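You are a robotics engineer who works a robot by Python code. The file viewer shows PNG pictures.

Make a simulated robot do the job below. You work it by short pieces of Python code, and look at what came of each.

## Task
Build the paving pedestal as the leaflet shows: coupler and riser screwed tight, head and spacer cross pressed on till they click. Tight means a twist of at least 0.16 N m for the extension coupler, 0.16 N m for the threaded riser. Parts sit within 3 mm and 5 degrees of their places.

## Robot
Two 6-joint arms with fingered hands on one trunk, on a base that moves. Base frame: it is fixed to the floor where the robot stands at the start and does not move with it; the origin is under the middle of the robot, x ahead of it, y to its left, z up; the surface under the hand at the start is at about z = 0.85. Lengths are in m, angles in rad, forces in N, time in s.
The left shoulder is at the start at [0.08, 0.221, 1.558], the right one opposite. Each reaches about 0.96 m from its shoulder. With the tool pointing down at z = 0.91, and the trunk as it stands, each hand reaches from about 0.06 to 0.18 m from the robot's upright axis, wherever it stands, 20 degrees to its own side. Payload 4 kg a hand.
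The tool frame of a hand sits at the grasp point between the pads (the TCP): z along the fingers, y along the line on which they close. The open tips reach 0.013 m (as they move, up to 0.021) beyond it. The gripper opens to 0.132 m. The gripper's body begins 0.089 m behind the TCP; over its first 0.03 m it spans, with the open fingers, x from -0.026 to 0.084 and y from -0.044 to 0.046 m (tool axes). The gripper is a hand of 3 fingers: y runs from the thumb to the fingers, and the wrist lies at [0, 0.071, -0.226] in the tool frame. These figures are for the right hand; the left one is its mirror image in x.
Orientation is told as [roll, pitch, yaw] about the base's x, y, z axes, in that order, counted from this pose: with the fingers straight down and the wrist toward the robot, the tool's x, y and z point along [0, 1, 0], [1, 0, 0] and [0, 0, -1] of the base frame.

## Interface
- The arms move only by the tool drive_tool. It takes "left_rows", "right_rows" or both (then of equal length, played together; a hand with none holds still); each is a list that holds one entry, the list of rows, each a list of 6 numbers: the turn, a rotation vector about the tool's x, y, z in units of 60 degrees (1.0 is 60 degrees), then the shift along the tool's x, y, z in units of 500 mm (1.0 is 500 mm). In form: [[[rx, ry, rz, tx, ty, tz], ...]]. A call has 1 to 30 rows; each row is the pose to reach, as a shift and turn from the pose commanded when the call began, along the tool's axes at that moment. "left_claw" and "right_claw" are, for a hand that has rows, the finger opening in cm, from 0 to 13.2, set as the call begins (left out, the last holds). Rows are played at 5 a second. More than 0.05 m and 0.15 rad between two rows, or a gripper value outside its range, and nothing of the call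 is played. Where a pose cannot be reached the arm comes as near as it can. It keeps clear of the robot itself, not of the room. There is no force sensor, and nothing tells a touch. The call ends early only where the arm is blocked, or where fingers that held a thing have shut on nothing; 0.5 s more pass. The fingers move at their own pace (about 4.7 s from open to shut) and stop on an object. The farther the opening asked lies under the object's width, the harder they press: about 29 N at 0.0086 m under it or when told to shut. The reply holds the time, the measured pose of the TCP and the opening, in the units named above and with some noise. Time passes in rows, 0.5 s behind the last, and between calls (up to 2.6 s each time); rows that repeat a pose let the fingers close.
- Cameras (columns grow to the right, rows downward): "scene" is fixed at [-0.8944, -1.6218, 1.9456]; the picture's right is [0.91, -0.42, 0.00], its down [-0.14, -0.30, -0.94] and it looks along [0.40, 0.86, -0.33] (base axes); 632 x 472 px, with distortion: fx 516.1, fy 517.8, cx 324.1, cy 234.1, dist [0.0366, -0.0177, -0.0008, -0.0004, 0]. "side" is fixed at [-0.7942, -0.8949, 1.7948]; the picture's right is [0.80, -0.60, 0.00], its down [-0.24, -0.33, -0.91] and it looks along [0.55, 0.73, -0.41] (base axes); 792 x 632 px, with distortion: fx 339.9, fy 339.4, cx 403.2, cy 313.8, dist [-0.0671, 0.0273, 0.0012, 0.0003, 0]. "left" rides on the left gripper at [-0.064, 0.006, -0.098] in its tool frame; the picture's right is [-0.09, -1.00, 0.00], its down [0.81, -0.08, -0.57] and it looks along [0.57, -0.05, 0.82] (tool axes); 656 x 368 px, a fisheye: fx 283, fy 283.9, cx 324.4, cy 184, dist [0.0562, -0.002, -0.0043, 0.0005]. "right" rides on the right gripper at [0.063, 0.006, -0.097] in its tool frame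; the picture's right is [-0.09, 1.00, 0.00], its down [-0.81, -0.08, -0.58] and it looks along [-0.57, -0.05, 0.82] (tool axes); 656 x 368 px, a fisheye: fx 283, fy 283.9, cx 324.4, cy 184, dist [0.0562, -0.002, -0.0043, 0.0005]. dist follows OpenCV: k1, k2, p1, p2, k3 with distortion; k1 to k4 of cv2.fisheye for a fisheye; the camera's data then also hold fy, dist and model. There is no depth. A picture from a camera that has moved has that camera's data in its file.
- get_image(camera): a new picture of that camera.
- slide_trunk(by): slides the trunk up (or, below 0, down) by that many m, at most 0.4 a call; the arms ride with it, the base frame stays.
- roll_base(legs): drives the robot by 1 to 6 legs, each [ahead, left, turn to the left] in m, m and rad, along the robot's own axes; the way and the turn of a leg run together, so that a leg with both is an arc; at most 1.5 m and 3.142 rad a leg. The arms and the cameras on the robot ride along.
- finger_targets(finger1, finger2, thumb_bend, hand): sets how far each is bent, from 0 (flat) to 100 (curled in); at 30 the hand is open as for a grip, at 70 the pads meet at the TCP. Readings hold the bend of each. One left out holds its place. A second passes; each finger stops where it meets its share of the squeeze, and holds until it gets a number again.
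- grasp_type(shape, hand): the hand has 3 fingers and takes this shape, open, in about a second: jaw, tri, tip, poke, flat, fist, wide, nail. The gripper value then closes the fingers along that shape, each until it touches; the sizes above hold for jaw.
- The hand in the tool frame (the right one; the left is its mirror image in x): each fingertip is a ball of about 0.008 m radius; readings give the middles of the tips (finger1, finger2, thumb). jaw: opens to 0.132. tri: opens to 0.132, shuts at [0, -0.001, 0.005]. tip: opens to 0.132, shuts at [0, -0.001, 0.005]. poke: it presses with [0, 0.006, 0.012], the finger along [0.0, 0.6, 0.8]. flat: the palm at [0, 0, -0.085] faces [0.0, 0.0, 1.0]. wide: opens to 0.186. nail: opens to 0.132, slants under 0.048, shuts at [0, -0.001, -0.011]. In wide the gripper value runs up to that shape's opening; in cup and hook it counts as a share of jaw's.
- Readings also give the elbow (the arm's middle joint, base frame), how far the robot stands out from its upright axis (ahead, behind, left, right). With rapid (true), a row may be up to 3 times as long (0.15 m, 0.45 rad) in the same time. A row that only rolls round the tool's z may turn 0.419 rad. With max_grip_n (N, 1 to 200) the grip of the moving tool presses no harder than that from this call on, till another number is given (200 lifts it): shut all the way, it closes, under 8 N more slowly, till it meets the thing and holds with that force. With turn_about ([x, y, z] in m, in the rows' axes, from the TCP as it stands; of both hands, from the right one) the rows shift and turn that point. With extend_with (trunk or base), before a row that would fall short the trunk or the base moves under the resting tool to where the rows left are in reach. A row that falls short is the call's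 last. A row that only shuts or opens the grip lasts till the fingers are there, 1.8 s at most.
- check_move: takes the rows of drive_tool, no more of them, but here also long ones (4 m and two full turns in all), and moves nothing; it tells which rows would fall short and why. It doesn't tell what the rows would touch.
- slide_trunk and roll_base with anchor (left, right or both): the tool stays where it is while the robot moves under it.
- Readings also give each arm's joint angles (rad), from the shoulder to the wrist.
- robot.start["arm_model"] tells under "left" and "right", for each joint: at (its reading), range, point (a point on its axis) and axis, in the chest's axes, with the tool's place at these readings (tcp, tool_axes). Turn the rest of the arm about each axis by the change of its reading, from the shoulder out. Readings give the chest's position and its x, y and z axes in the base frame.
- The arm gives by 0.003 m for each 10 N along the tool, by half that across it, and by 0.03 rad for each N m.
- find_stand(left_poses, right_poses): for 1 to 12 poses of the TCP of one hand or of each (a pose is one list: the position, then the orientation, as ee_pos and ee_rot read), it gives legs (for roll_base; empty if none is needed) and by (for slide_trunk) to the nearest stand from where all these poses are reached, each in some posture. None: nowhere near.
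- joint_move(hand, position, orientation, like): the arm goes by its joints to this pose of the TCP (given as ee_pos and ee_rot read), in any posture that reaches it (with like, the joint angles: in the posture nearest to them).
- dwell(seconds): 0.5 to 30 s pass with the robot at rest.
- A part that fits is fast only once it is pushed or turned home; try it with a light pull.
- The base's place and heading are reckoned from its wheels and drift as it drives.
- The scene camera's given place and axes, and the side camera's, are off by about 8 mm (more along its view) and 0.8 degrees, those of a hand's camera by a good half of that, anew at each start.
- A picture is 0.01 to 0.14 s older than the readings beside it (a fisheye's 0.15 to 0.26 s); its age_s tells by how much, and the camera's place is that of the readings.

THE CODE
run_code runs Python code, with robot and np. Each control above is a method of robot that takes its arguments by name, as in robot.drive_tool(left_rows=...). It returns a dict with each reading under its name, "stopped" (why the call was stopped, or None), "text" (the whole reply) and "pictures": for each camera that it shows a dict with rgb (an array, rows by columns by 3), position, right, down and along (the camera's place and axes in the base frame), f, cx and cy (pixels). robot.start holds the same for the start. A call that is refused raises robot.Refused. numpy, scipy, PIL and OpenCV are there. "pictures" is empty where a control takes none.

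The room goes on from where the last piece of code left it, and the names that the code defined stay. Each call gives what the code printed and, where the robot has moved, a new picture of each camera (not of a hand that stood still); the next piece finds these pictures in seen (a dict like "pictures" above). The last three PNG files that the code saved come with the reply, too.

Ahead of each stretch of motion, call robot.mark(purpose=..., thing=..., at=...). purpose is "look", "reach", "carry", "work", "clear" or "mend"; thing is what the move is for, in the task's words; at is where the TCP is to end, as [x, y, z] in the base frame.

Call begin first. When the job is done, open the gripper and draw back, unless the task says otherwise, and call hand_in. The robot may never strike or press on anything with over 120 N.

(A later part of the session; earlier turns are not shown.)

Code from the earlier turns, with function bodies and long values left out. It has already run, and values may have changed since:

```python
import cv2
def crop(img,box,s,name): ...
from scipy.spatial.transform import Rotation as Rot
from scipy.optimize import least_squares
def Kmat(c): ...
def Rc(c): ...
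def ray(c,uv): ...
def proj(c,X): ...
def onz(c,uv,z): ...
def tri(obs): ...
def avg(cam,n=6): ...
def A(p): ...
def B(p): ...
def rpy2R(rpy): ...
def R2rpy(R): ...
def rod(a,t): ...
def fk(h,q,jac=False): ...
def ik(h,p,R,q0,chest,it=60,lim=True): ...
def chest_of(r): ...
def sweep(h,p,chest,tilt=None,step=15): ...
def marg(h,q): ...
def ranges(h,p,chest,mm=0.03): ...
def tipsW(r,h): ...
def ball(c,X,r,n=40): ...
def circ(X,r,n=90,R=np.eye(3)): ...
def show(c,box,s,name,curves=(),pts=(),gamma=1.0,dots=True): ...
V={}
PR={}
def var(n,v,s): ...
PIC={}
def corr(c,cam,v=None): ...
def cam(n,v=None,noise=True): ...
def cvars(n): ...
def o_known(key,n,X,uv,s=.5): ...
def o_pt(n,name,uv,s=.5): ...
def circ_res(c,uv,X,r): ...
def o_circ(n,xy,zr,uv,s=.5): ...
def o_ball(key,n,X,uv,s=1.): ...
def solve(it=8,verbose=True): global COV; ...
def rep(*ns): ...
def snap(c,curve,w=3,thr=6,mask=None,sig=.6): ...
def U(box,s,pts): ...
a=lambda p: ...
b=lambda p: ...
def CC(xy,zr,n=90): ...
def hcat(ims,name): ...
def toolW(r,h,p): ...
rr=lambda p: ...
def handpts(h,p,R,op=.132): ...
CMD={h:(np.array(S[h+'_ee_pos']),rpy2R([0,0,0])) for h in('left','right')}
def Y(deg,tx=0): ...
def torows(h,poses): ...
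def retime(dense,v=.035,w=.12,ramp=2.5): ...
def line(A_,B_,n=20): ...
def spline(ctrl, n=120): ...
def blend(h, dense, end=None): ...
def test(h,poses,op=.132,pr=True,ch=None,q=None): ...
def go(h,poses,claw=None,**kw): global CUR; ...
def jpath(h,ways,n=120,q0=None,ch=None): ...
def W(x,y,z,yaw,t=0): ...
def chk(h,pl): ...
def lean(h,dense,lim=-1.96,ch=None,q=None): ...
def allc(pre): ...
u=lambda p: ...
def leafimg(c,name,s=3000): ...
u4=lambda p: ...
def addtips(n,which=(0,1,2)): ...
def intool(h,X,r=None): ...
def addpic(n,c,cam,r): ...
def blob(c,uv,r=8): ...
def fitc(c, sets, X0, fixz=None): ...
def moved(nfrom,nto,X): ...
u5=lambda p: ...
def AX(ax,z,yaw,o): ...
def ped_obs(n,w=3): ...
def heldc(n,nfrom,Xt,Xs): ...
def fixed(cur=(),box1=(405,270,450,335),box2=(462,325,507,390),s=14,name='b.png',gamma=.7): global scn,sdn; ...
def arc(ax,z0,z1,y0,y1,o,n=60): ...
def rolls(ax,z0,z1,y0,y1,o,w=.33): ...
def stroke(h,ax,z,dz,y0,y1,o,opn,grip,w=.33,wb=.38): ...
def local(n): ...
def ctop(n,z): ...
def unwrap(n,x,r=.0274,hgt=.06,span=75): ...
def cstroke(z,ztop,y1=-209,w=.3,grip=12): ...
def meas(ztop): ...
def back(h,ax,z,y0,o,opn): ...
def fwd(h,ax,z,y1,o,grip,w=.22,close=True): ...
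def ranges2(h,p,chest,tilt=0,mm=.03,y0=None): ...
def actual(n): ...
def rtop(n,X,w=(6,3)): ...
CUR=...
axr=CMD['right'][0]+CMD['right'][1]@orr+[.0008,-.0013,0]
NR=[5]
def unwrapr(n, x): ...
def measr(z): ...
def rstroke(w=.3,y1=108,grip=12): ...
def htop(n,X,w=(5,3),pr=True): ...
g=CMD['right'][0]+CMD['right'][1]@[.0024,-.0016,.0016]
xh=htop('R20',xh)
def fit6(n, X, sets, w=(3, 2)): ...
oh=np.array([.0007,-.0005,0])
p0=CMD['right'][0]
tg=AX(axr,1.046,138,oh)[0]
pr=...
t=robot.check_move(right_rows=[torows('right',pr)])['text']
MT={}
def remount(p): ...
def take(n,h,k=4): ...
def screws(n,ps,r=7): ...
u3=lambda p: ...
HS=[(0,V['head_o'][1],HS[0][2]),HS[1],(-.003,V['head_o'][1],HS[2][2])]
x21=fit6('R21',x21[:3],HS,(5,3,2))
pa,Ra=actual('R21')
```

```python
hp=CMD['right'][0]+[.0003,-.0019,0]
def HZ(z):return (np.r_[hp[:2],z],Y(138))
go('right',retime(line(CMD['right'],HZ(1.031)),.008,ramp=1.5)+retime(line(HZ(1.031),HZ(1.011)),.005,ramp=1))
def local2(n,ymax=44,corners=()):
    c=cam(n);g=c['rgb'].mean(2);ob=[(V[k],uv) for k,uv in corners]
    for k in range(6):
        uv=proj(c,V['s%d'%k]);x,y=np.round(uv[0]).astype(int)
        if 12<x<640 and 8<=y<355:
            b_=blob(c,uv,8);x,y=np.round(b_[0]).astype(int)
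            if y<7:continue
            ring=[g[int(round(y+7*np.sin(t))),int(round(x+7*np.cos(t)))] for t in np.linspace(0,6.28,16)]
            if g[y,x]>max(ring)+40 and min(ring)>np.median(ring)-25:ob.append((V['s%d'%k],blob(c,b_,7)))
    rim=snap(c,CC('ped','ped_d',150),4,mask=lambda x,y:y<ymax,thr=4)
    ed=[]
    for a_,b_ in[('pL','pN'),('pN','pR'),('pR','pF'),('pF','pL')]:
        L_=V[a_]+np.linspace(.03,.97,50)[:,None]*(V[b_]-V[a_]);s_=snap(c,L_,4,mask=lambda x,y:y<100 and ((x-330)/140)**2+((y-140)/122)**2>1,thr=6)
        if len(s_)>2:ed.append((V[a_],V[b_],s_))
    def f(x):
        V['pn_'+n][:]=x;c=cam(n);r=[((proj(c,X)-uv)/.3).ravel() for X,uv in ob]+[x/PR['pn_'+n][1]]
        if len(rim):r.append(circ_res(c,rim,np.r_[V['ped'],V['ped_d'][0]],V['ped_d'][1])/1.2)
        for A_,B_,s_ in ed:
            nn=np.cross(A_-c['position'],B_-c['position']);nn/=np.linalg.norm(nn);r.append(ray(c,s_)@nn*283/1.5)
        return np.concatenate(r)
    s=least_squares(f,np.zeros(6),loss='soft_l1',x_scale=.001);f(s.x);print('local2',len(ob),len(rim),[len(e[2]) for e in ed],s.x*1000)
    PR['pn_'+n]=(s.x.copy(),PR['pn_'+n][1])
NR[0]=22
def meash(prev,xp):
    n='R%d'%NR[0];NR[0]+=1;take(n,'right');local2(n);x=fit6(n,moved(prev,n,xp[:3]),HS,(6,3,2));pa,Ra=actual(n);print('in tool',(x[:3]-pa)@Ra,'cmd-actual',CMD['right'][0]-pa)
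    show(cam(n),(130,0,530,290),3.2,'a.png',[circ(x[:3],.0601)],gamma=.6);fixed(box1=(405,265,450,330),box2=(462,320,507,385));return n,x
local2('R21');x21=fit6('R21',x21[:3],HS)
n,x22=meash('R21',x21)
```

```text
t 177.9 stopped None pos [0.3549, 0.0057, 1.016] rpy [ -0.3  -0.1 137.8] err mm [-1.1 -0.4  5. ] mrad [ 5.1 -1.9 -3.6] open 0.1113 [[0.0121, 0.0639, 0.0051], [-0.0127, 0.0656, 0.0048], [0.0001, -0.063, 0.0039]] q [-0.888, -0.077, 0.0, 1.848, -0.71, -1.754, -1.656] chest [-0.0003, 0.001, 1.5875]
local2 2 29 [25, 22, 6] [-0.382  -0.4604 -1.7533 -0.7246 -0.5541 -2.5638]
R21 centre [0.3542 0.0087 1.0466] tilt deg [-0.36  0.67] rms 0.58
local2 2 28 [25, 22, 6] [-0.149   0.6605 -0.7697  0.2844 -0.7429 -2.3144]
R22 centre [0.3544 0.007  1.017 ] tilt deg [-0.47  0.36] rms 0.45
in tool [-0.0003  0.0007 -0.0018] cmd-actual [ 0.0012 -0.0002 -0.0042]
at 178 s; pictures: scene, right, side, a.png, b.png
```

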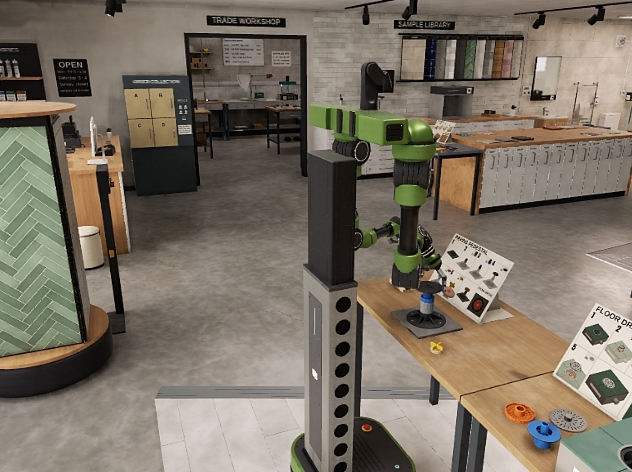

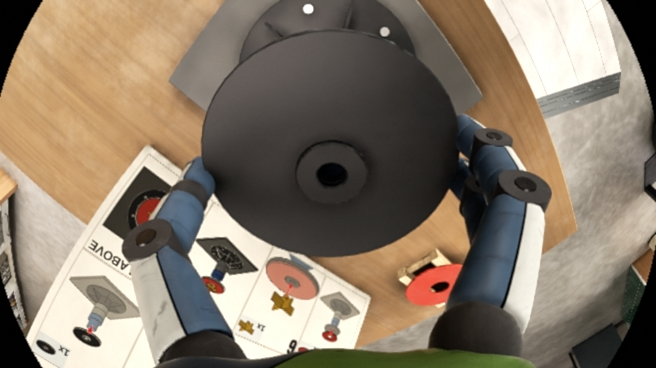

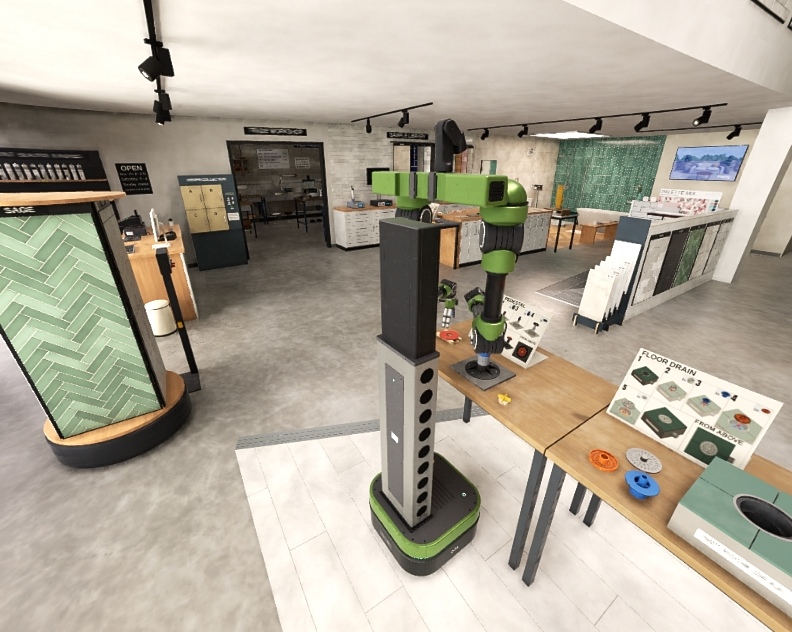

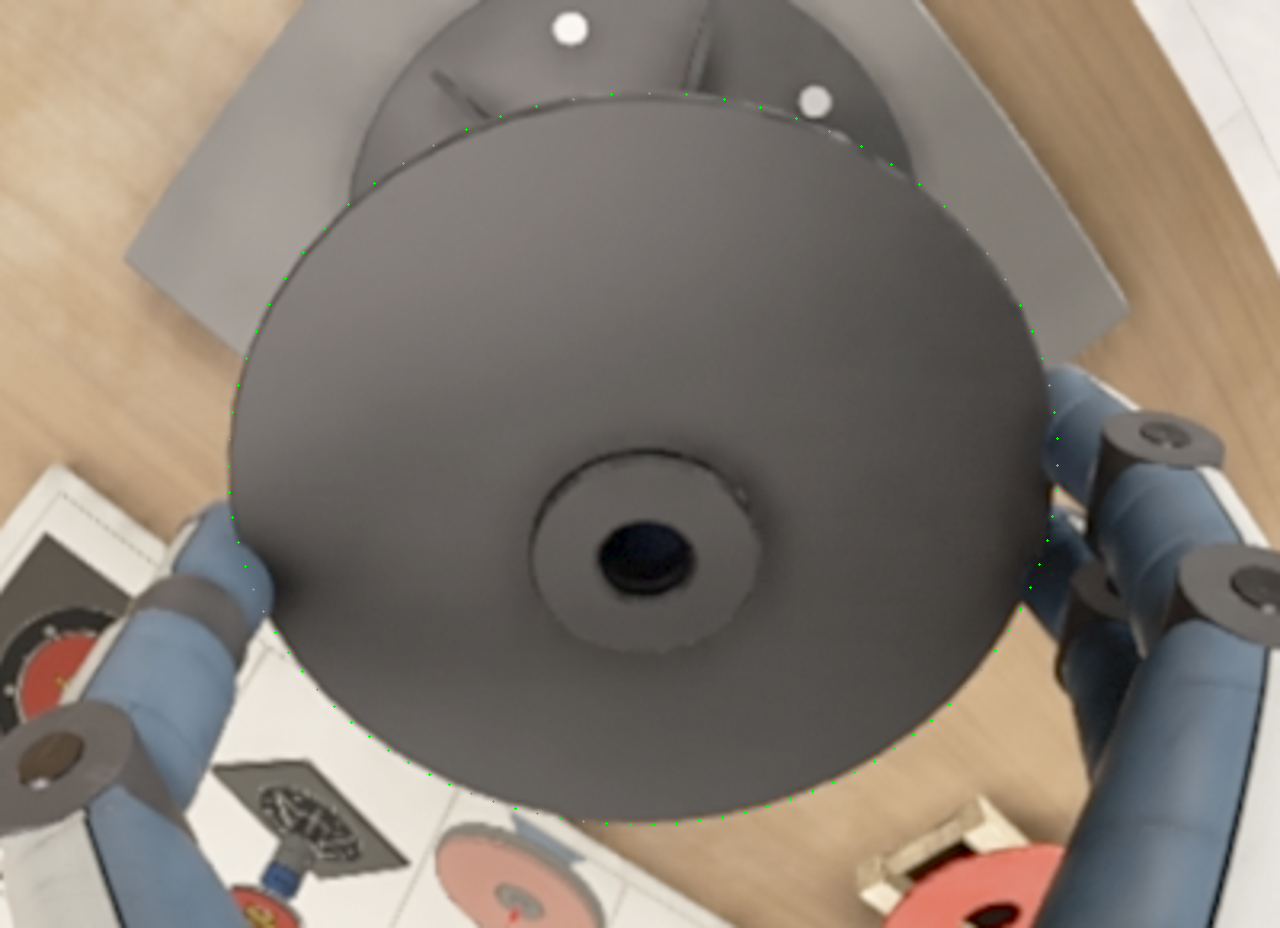

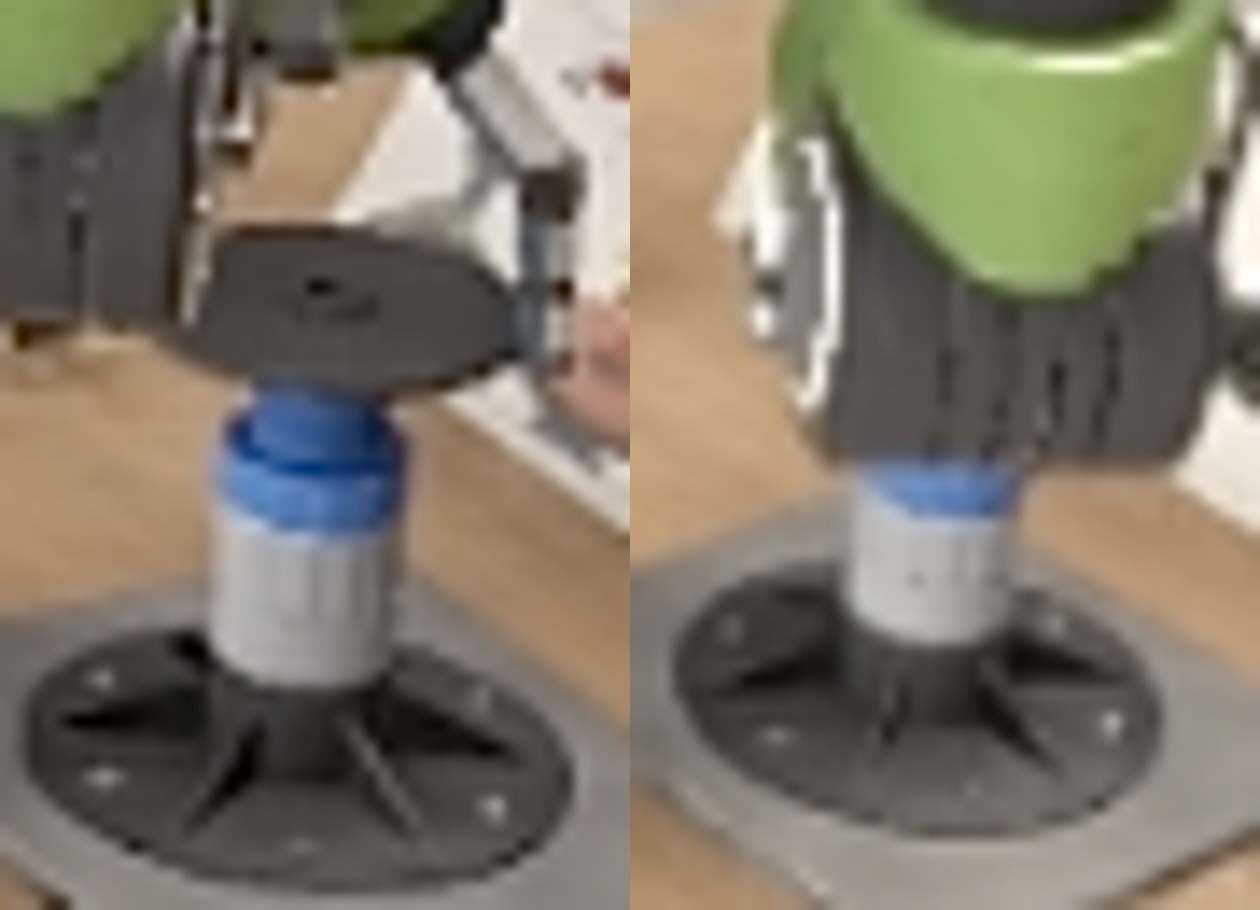

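```python
robot.mark(purpose='work',thing='head',at=[float(hp[0]),float(hp[1]),1.011])
go('right',retime(line(CMD['right'],HZ(1.004)),.0025,ramp=1))
n,x23=meash('R22',x22)
```

```text
t 178.8 stopped None pos [0.3546, 0.006, 1.011] rpy [ -0.3  -0.1 137.8] err mm [-1.4 -0.1  7. ] mrad [ 4.4 -2.6 -3.6] open 0.1108 [[0.0121, 0.0639, 0.0051], [-0.0119, 0.0641, 0.0048], [0.0011, -0.0646, 0.0041]] q [-0.89, -0.08, 0.0, 1.836, -0.709, -1.744, -1.646] chest [0.0001, 0.001, 1.5875]
local2 2 27 [25, 22, 6] [-0.1194  0.4983 -0.8061 -0.019  -1.158  -1.4337]
R23 centre [0.3543 0.0071 1.0124] tilt deg [-0.22  0.05] rms 0.5
in tool [-0.0003  0.0005 -0.0022] cmd-actual [ 0.0015 -0.0004 -0.0062]
at 179 s; pictures: scene, right, side, a.png, b.png
```

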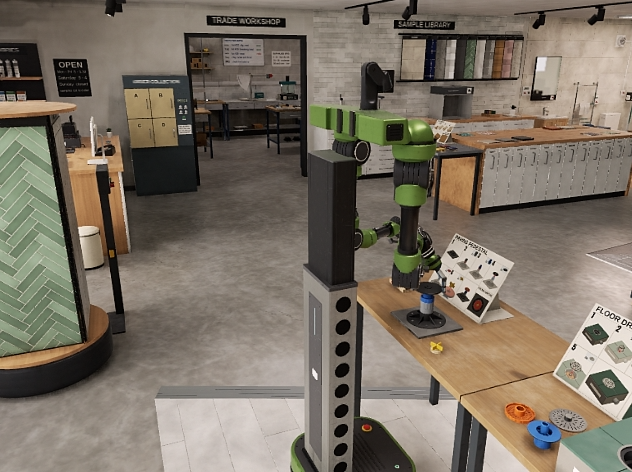

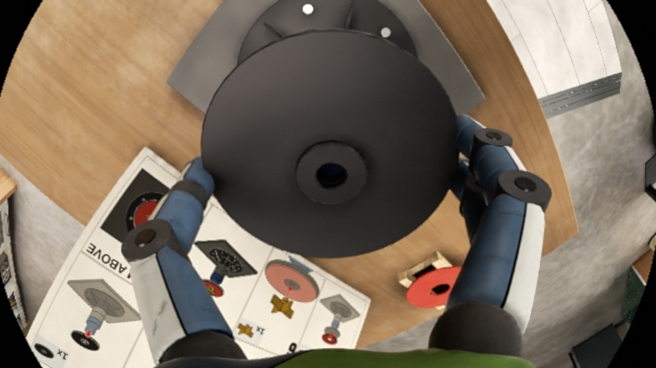

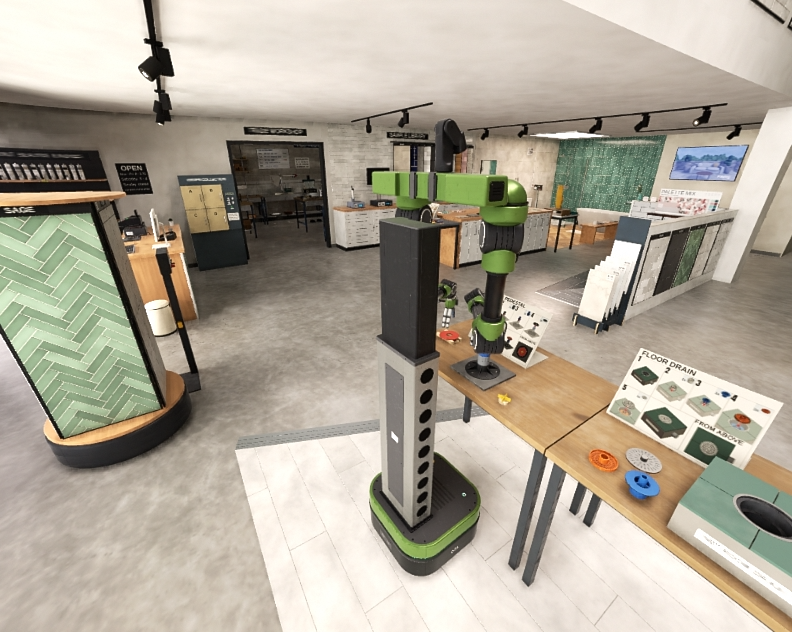

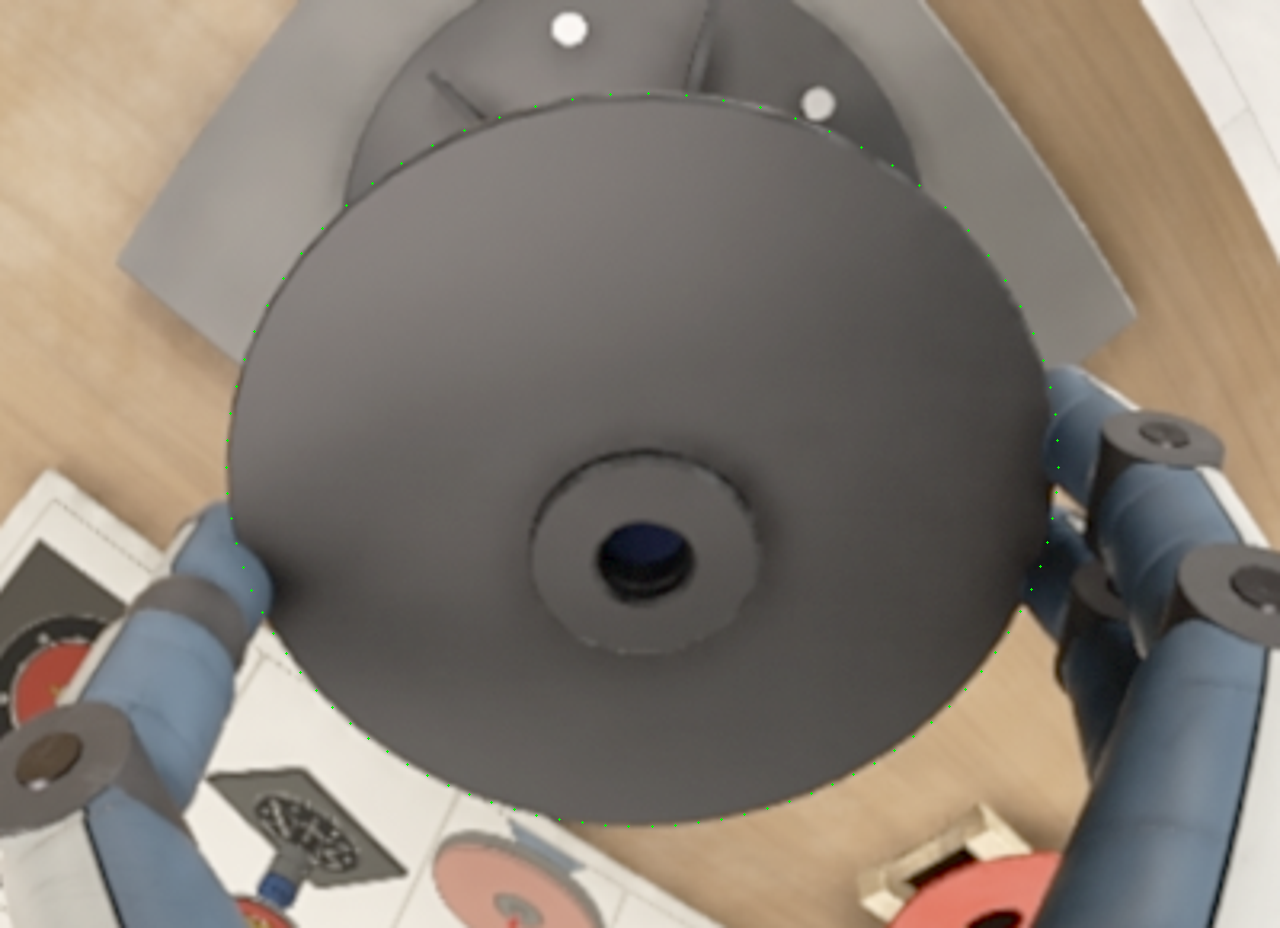

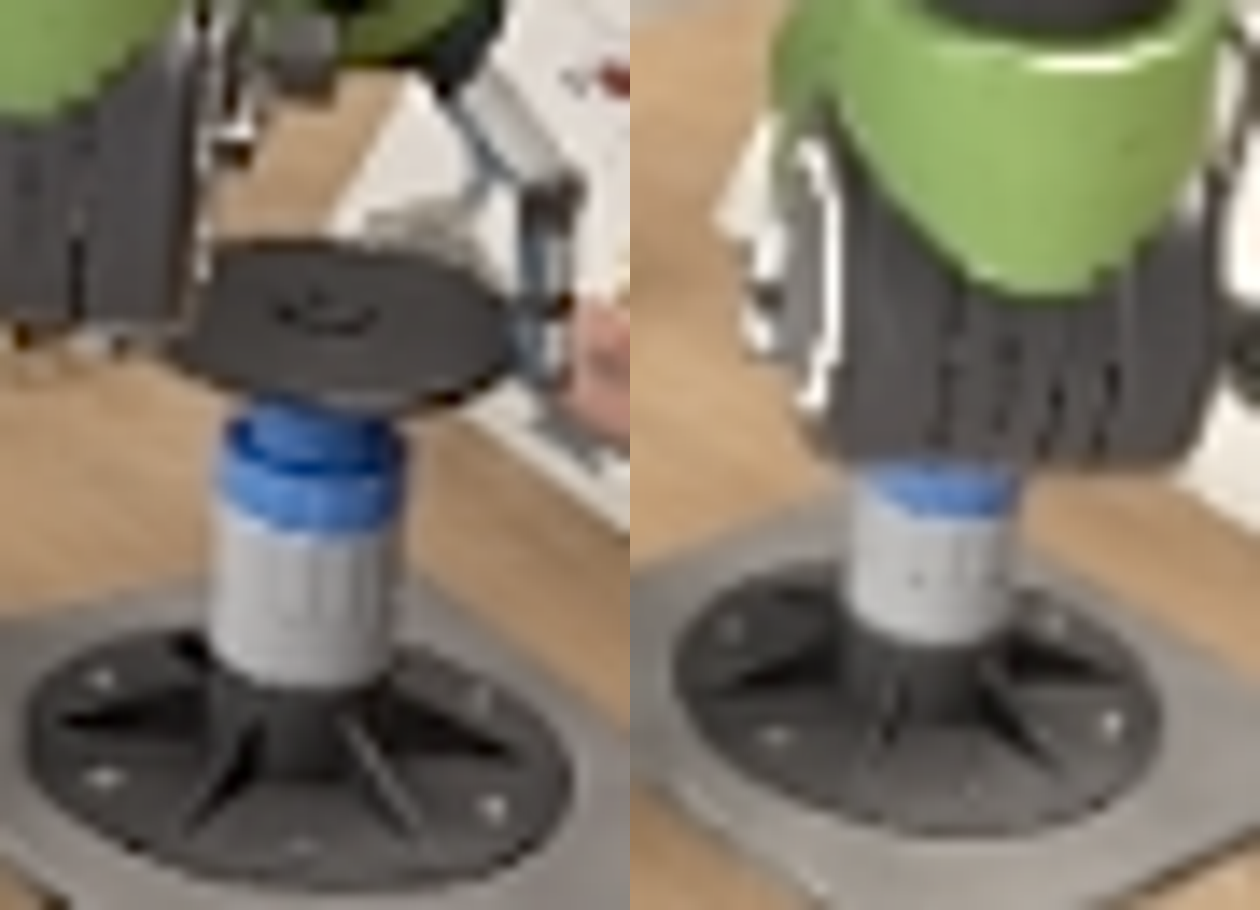

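```python
go('right',retime(line(CMD['right'],HZ(1.0005)),.002,ramp=1))
n,x24=meash('R23',x23)
if abs(x24[2]-x23[2])<.0007:
    go('right',retime(line(CMD['right'],HZ(1.0138)),.005,ramp=1.5))
    n,x25=meash('R24',x24)
```

```text
t 179.7 stopped None pos [0.3562, 0.0066, 1.0089] rpy [ -0.3  -0.1 137.8] err mm [0.2 0.5 8.4] mrad [ 5.8 -2.5 -3.6] open 0.1103 [[0.0121, 0.0639, 0.0051], [-0.0119, 0.0641, 0.0048], [0.0005, -0.0628, 0.0042]] q [-0.887, -0.077, 0.0, 1.827, -0.707, -1.737, -1.642] chest [-0.0008, 0.0008, 1.5874]
local2 1 26 [25, 22, 6] [-1.0109  0.2415 -0.8765 -0.2378 -0.5619 -1.5636]
R24 centre [0.3545 0.0072 1.0125] tilt deg [-0.2   0.21] rms 0.56
in tool [ 0.0002  0.0008 -0.0045] cmd-actual [ 0.0008 -0.0007 -0.0075]
t 180.8 stopped None pos [0.355, 0.0059, 1.0105] rpy [  0.   -0.1 137.8] err mm [-1.  -0.2 -3.3] mrad [ 1.3  1.5 -3.6] open 0.1107 [[0.0121, 0.0639, 0.0051], [-0.0119, 0.0641, 0.0048], [-0.0004, -0.0634, 0.004]] q [-0.89, -0.08, 0.0, 1.84, -0.709, -1.749, -1.649] chest [0.003, 0.0018, 1.5876]
local2 2 27 [25, 22, 5] [-0.1788  0.8057 -1.0171  0.3457 -0.8581 -0.9869]
R25 centre [0.3543 0.007  1.0125] tilt deg [-0.1  -0.03] rms 0.45
in tool [ 0.0001  0.0006 -0.003 ] cmd-actual [ 0.0012 -0.0006  0.0043]
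at 181 s; pictures: scene, side, a.png, b.png
```

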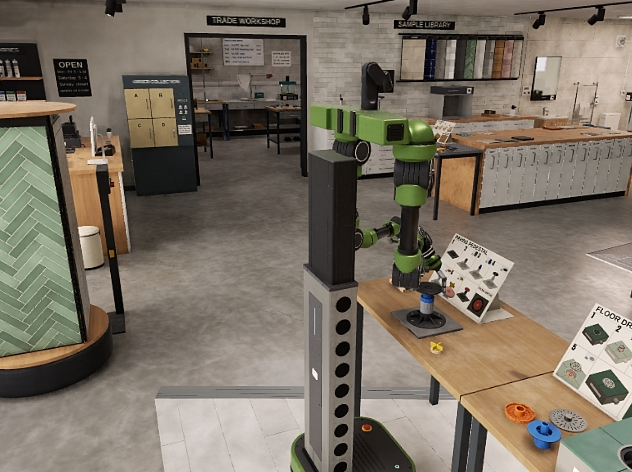

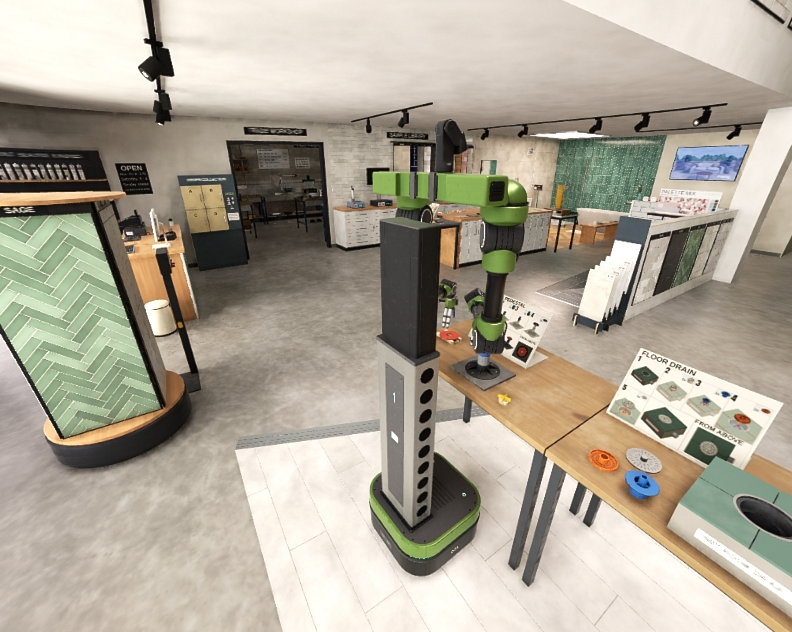

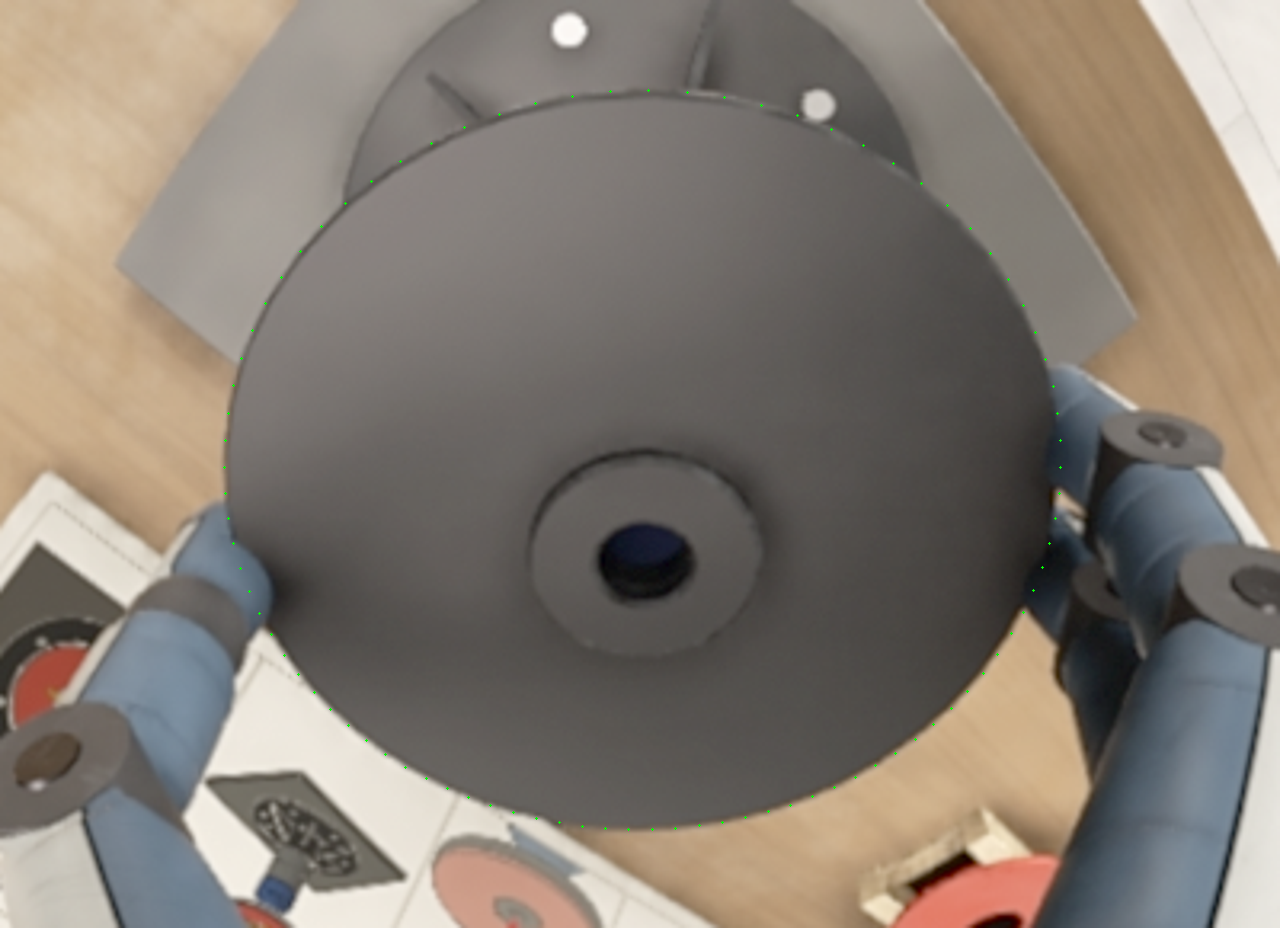

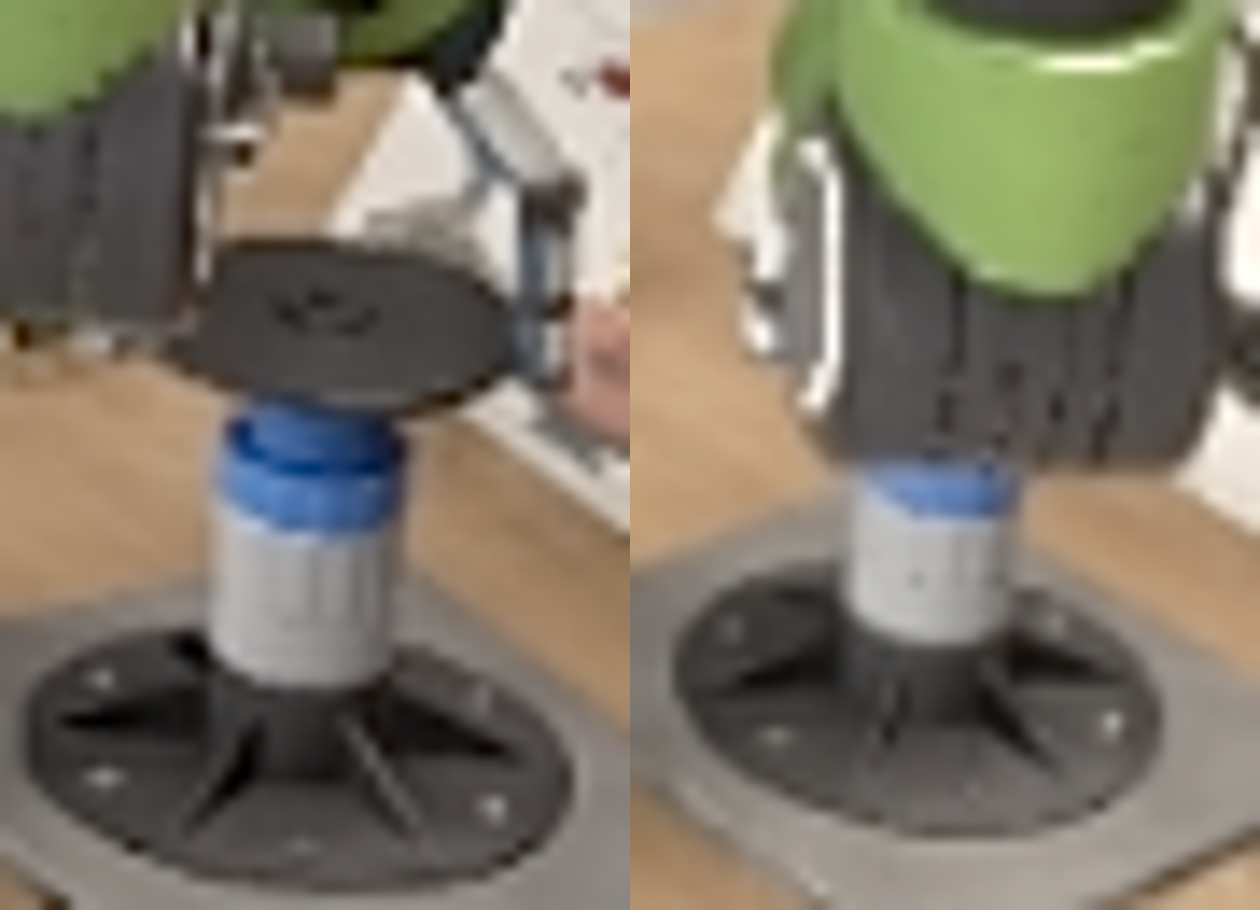

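```python
xc=V['xc'];print(xc,'slab yaw',[np.degrees(np.arctan2(*(V[b_]-V[a_])[1::-1])).round(2) for a_,b_ in[('pN','pR'),('pL','pF'),('pN','pL'),('pR','pF')]])
def topview(c,X,half=.04,s=600,gamma=.8):
    g=np.linspace(half,-half,s);yy,xx=np.meshgrid(g,g)
    m=proj(c,np.c_[X[0]+xx.ravel(),X[1]+yy.ravel(),np.full(s*s,X[2])]).reshape(s,s,2).astype(np.float32)
    return (255*(cv2.remap(c['rgb'],m[...,0],m[...,1],cv2.INTER_CUBIC)/255.)**gamma).astype(np.uint8)
hcat([topview(cam(n),xc,s=500) for n in['L3','L4','R18']],'a.png')
hcat([show(cam('L4'),(20,55,100,135),8,None,gamma=.7),show(cam('R18'),(575,0,650,80),8,None,gamma=.7)],'b.png')
hcat([show(cam('L15'),(285,272,345,332),10,None,gamma=.7),np.rot90(show(cam('R5'),(5,100,105,200),7,None,gamma=.7),-1)],'c.png')
```

```text
[ 0.2523 -0.2076  0.8779] slab yaw [np.float64(-3.51), np.float64(-3.64), np.float64(87.1), np.float64(87.08)]
at 181 s; pictures: a.png, b.png, c.png
```

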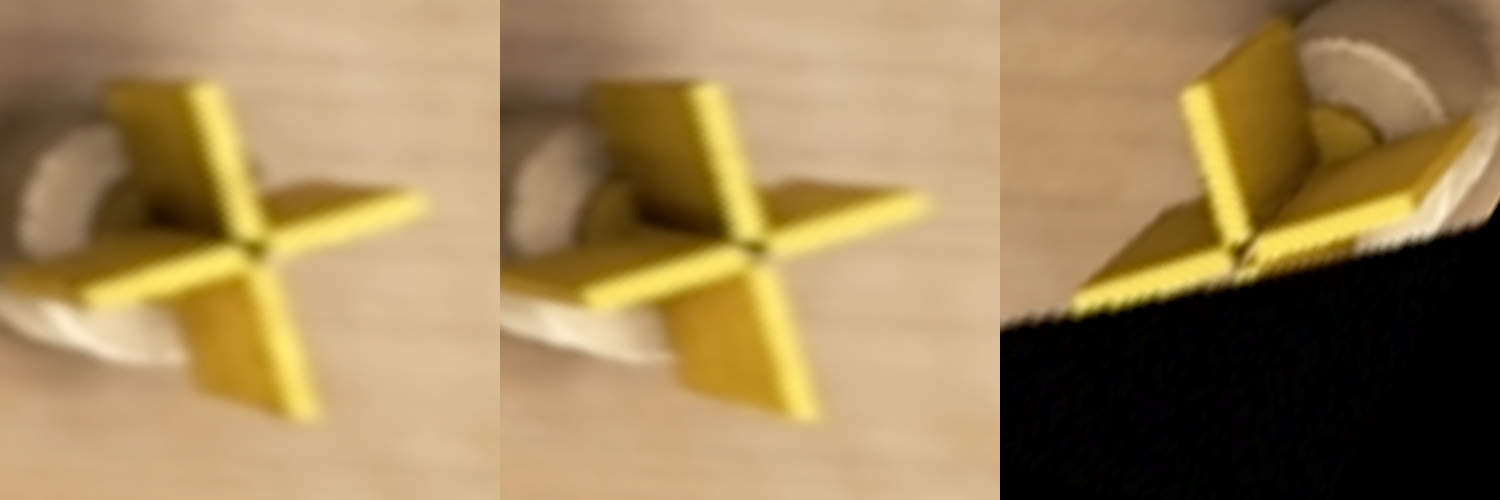

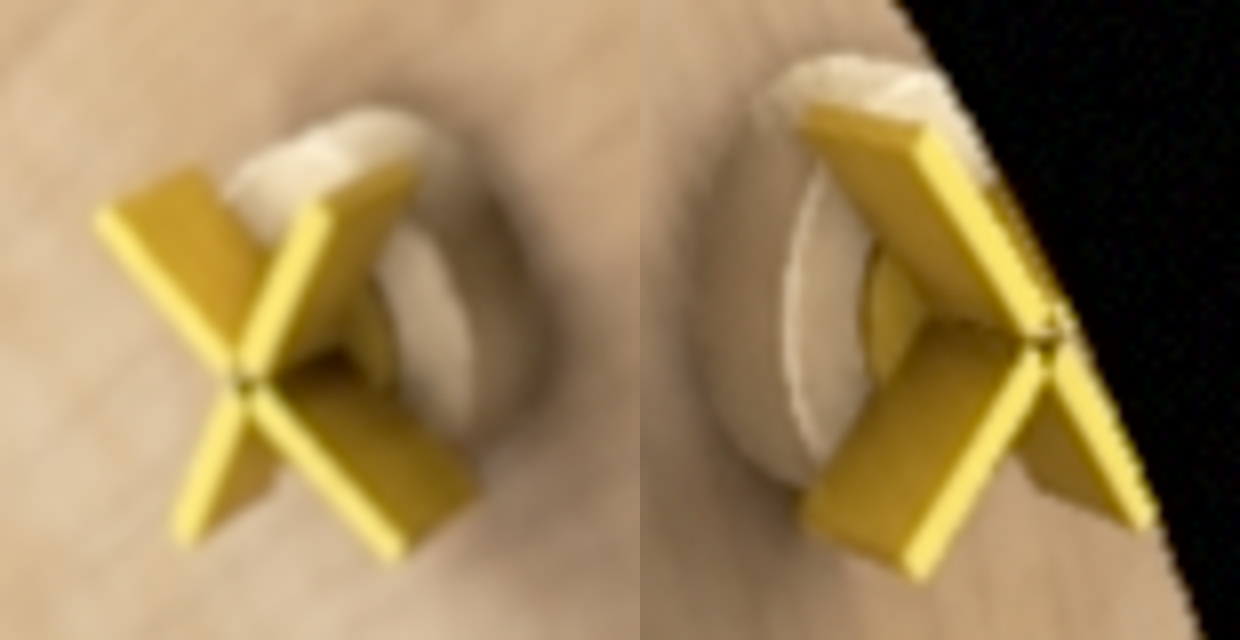

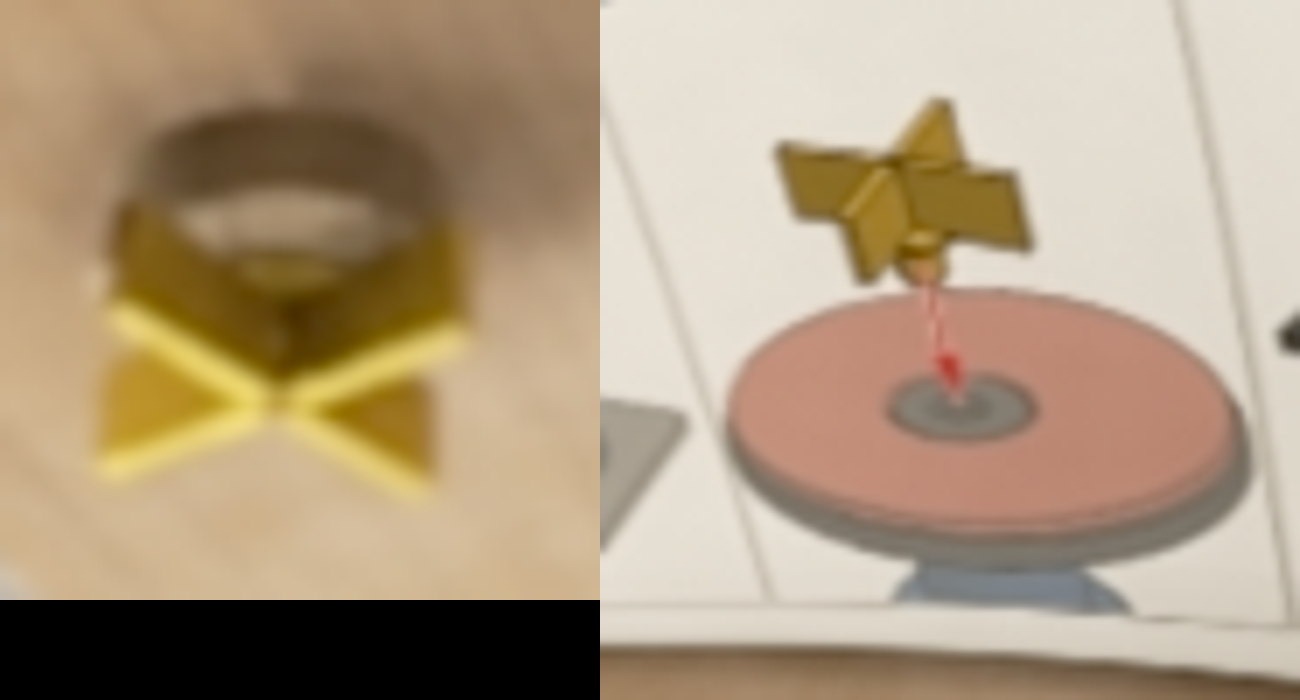

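```python
p0=CMD['right'][0];XY=151.8;ox=np.array([0,-.006,0])
robot.mark(purpose='clear',thing='head',at=[float(p0[0]),float(p0[1])-.008,1.048])
go('right',[CMD['right']]+retime(spline([[*p0,138,0],[p0[0],p0[1],1.04,138,0],[p0[0]-.004,p0[1]-.008,1.048,138.5,0]]),.016,ramp=1.6),claw=13.2)
take('R26','right')
tg=np.r_[xc[:2],.925]-Y(XY)@ox+[.0012,0,0]
pr=retime(blend('right',spline([[*CMD['right'][0],138.5,0],[.305,-.10,1.06,144,0],[tg[0],tg[1],1.03,XY,0],[*tg,XY,0]])),.035,.13,ramp=2.5)
test('right',pr);t=robot.check_move(right_rows=[torows('right',pr)])['text'];print(t)
if t.startswith('every') and not CUR['stopped']:
    robot.mark(purpose='reach',thing='spacer cross',at=list(map(float,tg)))
    go('right',pr,claw=4.2);take('R27','right')
    show(cam('R27'),(0,0,656,368),2.4,'a.png',pts=proj(cam('R27'),xc),gamma=.8)
    fixed(box1=(405,265,450,330),box2=(462,320,507,385))
```

```text
t 183.1 stopped None pos [0.3509, -0.0028, 1.0479] rpy [  0.1  -0.1 138.3] err mm [-1.1 -0.9 -0.1] mrad [ 0.6  2.2 -4.3] open 0.1313 [[0.0116, 0.074, 0.0054], [-0.0119, 0.0743, 0.0049], [-0.0005, -0.0752, 0.0041]] q [-0.885, -0.093, 0.0, 1.96, -0.724, -1.822, -1.733] chest [0.0017, 0.0009, 1.5883]
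[ 0.346 -0.014  1.049] [  0.   0. 139.] [-0.87 -0.12  0.    1.99 -0.72 -1.81 -1.76] e0.0000 m0.20 leaf0.215 zmin1.036
[ 0.335 -0.038  1.052] [  0.   0. 141.] [-0.85 -0.19  0.    2.07 -0.72 -1.78 -1.79] e0.0000 m0.22 leaf0.223 zmin1.039
[ 0.32  -0.068  1.053] [  0.   0. 142.] [-0.82 -0.29  0.    2.15 -0.7  -1.74 -1.84] e0.0000 m0.27 leaf0.235 zmin1.040
[ 0.305 -0.098  1.053] [  0.   0. 144.] [-0.78 -0.38  0.    2.22 -0.69 -1.67 -1.87] e0.0000 m0.34 leaf0.249 zmin1.040
[ 0.29  -0.127  1.05 ] [  0.   0. 146.] [-0.72 -0.48  0.    2.28 -0.67 -1.58 -1.91] e0.0000 m0.29 leaf0.264 zmin1.037
[ 0.275 -0.156  1.044] [  0.   0. 148.] [-0.65 -0.58  0.    2.32 -0.65 -1.47 -1.96] e0.0000 m0.25 leaf0.280 zmin1.031
[ 0.261 -0.181  1.026] [  0.   0. 150.] [-0.56 -0.67  0.    2.3  -0.63 -1.32 -2.  ] e0.0000 m0.26 leaf0.290 zmin1.013
[ 0.253 -0.195  0.997] [  0.   0. 151.] [-0.49 -0.7   0.    2.23 -0.62 -1.18 -2.01] e0.0000 m0.33 leaf0.289 zmin0.984
[ 0.249 -0.202  0.965] [  0.   0. 152.] [-0.45 -0.71  0.    2.14 -0.63 -1.07 -1.99] e0.0000 m0.43 leaf0.282 zmin0.952
[ 0.248 -0.205  0.938] [  0.   0. 152.] [-0.44 -0.69  0.    2.05 -0.66 -1.01 -1.95] e0.0000 m0.46 leaf0.275 zmin0.925
[ 0.248 -0.205  0.925] [  0.   0. 152.] [-0.44 -0.68  0.    2.01 -0.67 -0.98 -1.93] e0.0000 m0.47 leaf0.272 zmin0.912
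every row is in reach
right fingertips at the last pose, as now bent (base frame): [[0.177, -0.181, 0.92], [0.188, -0.16, 0.92], [0.314, -0.241, 0.921]]
t 186.0 stopped None pos [0.2469, -0.2057, 0.9257] rpy [ -0.1  -0.3 151.5] err mm [-1.3 -1.   0.7] mrad [ 4.1  3.5 -4.4] open 0.0412 [[0.012, 0.0293, 0.0048], [-0.0115, 0.0292, 0.0051], [-0.0001, -0.0302, 0.0037]] q [-0.429, -0.684, 0.0, 2.002, -0.668, -0.97, -1.927] chest [0.0014, -0.0009, 1.5879]
at 186 s; pictures: scene, right, side, a.png, b.png
```

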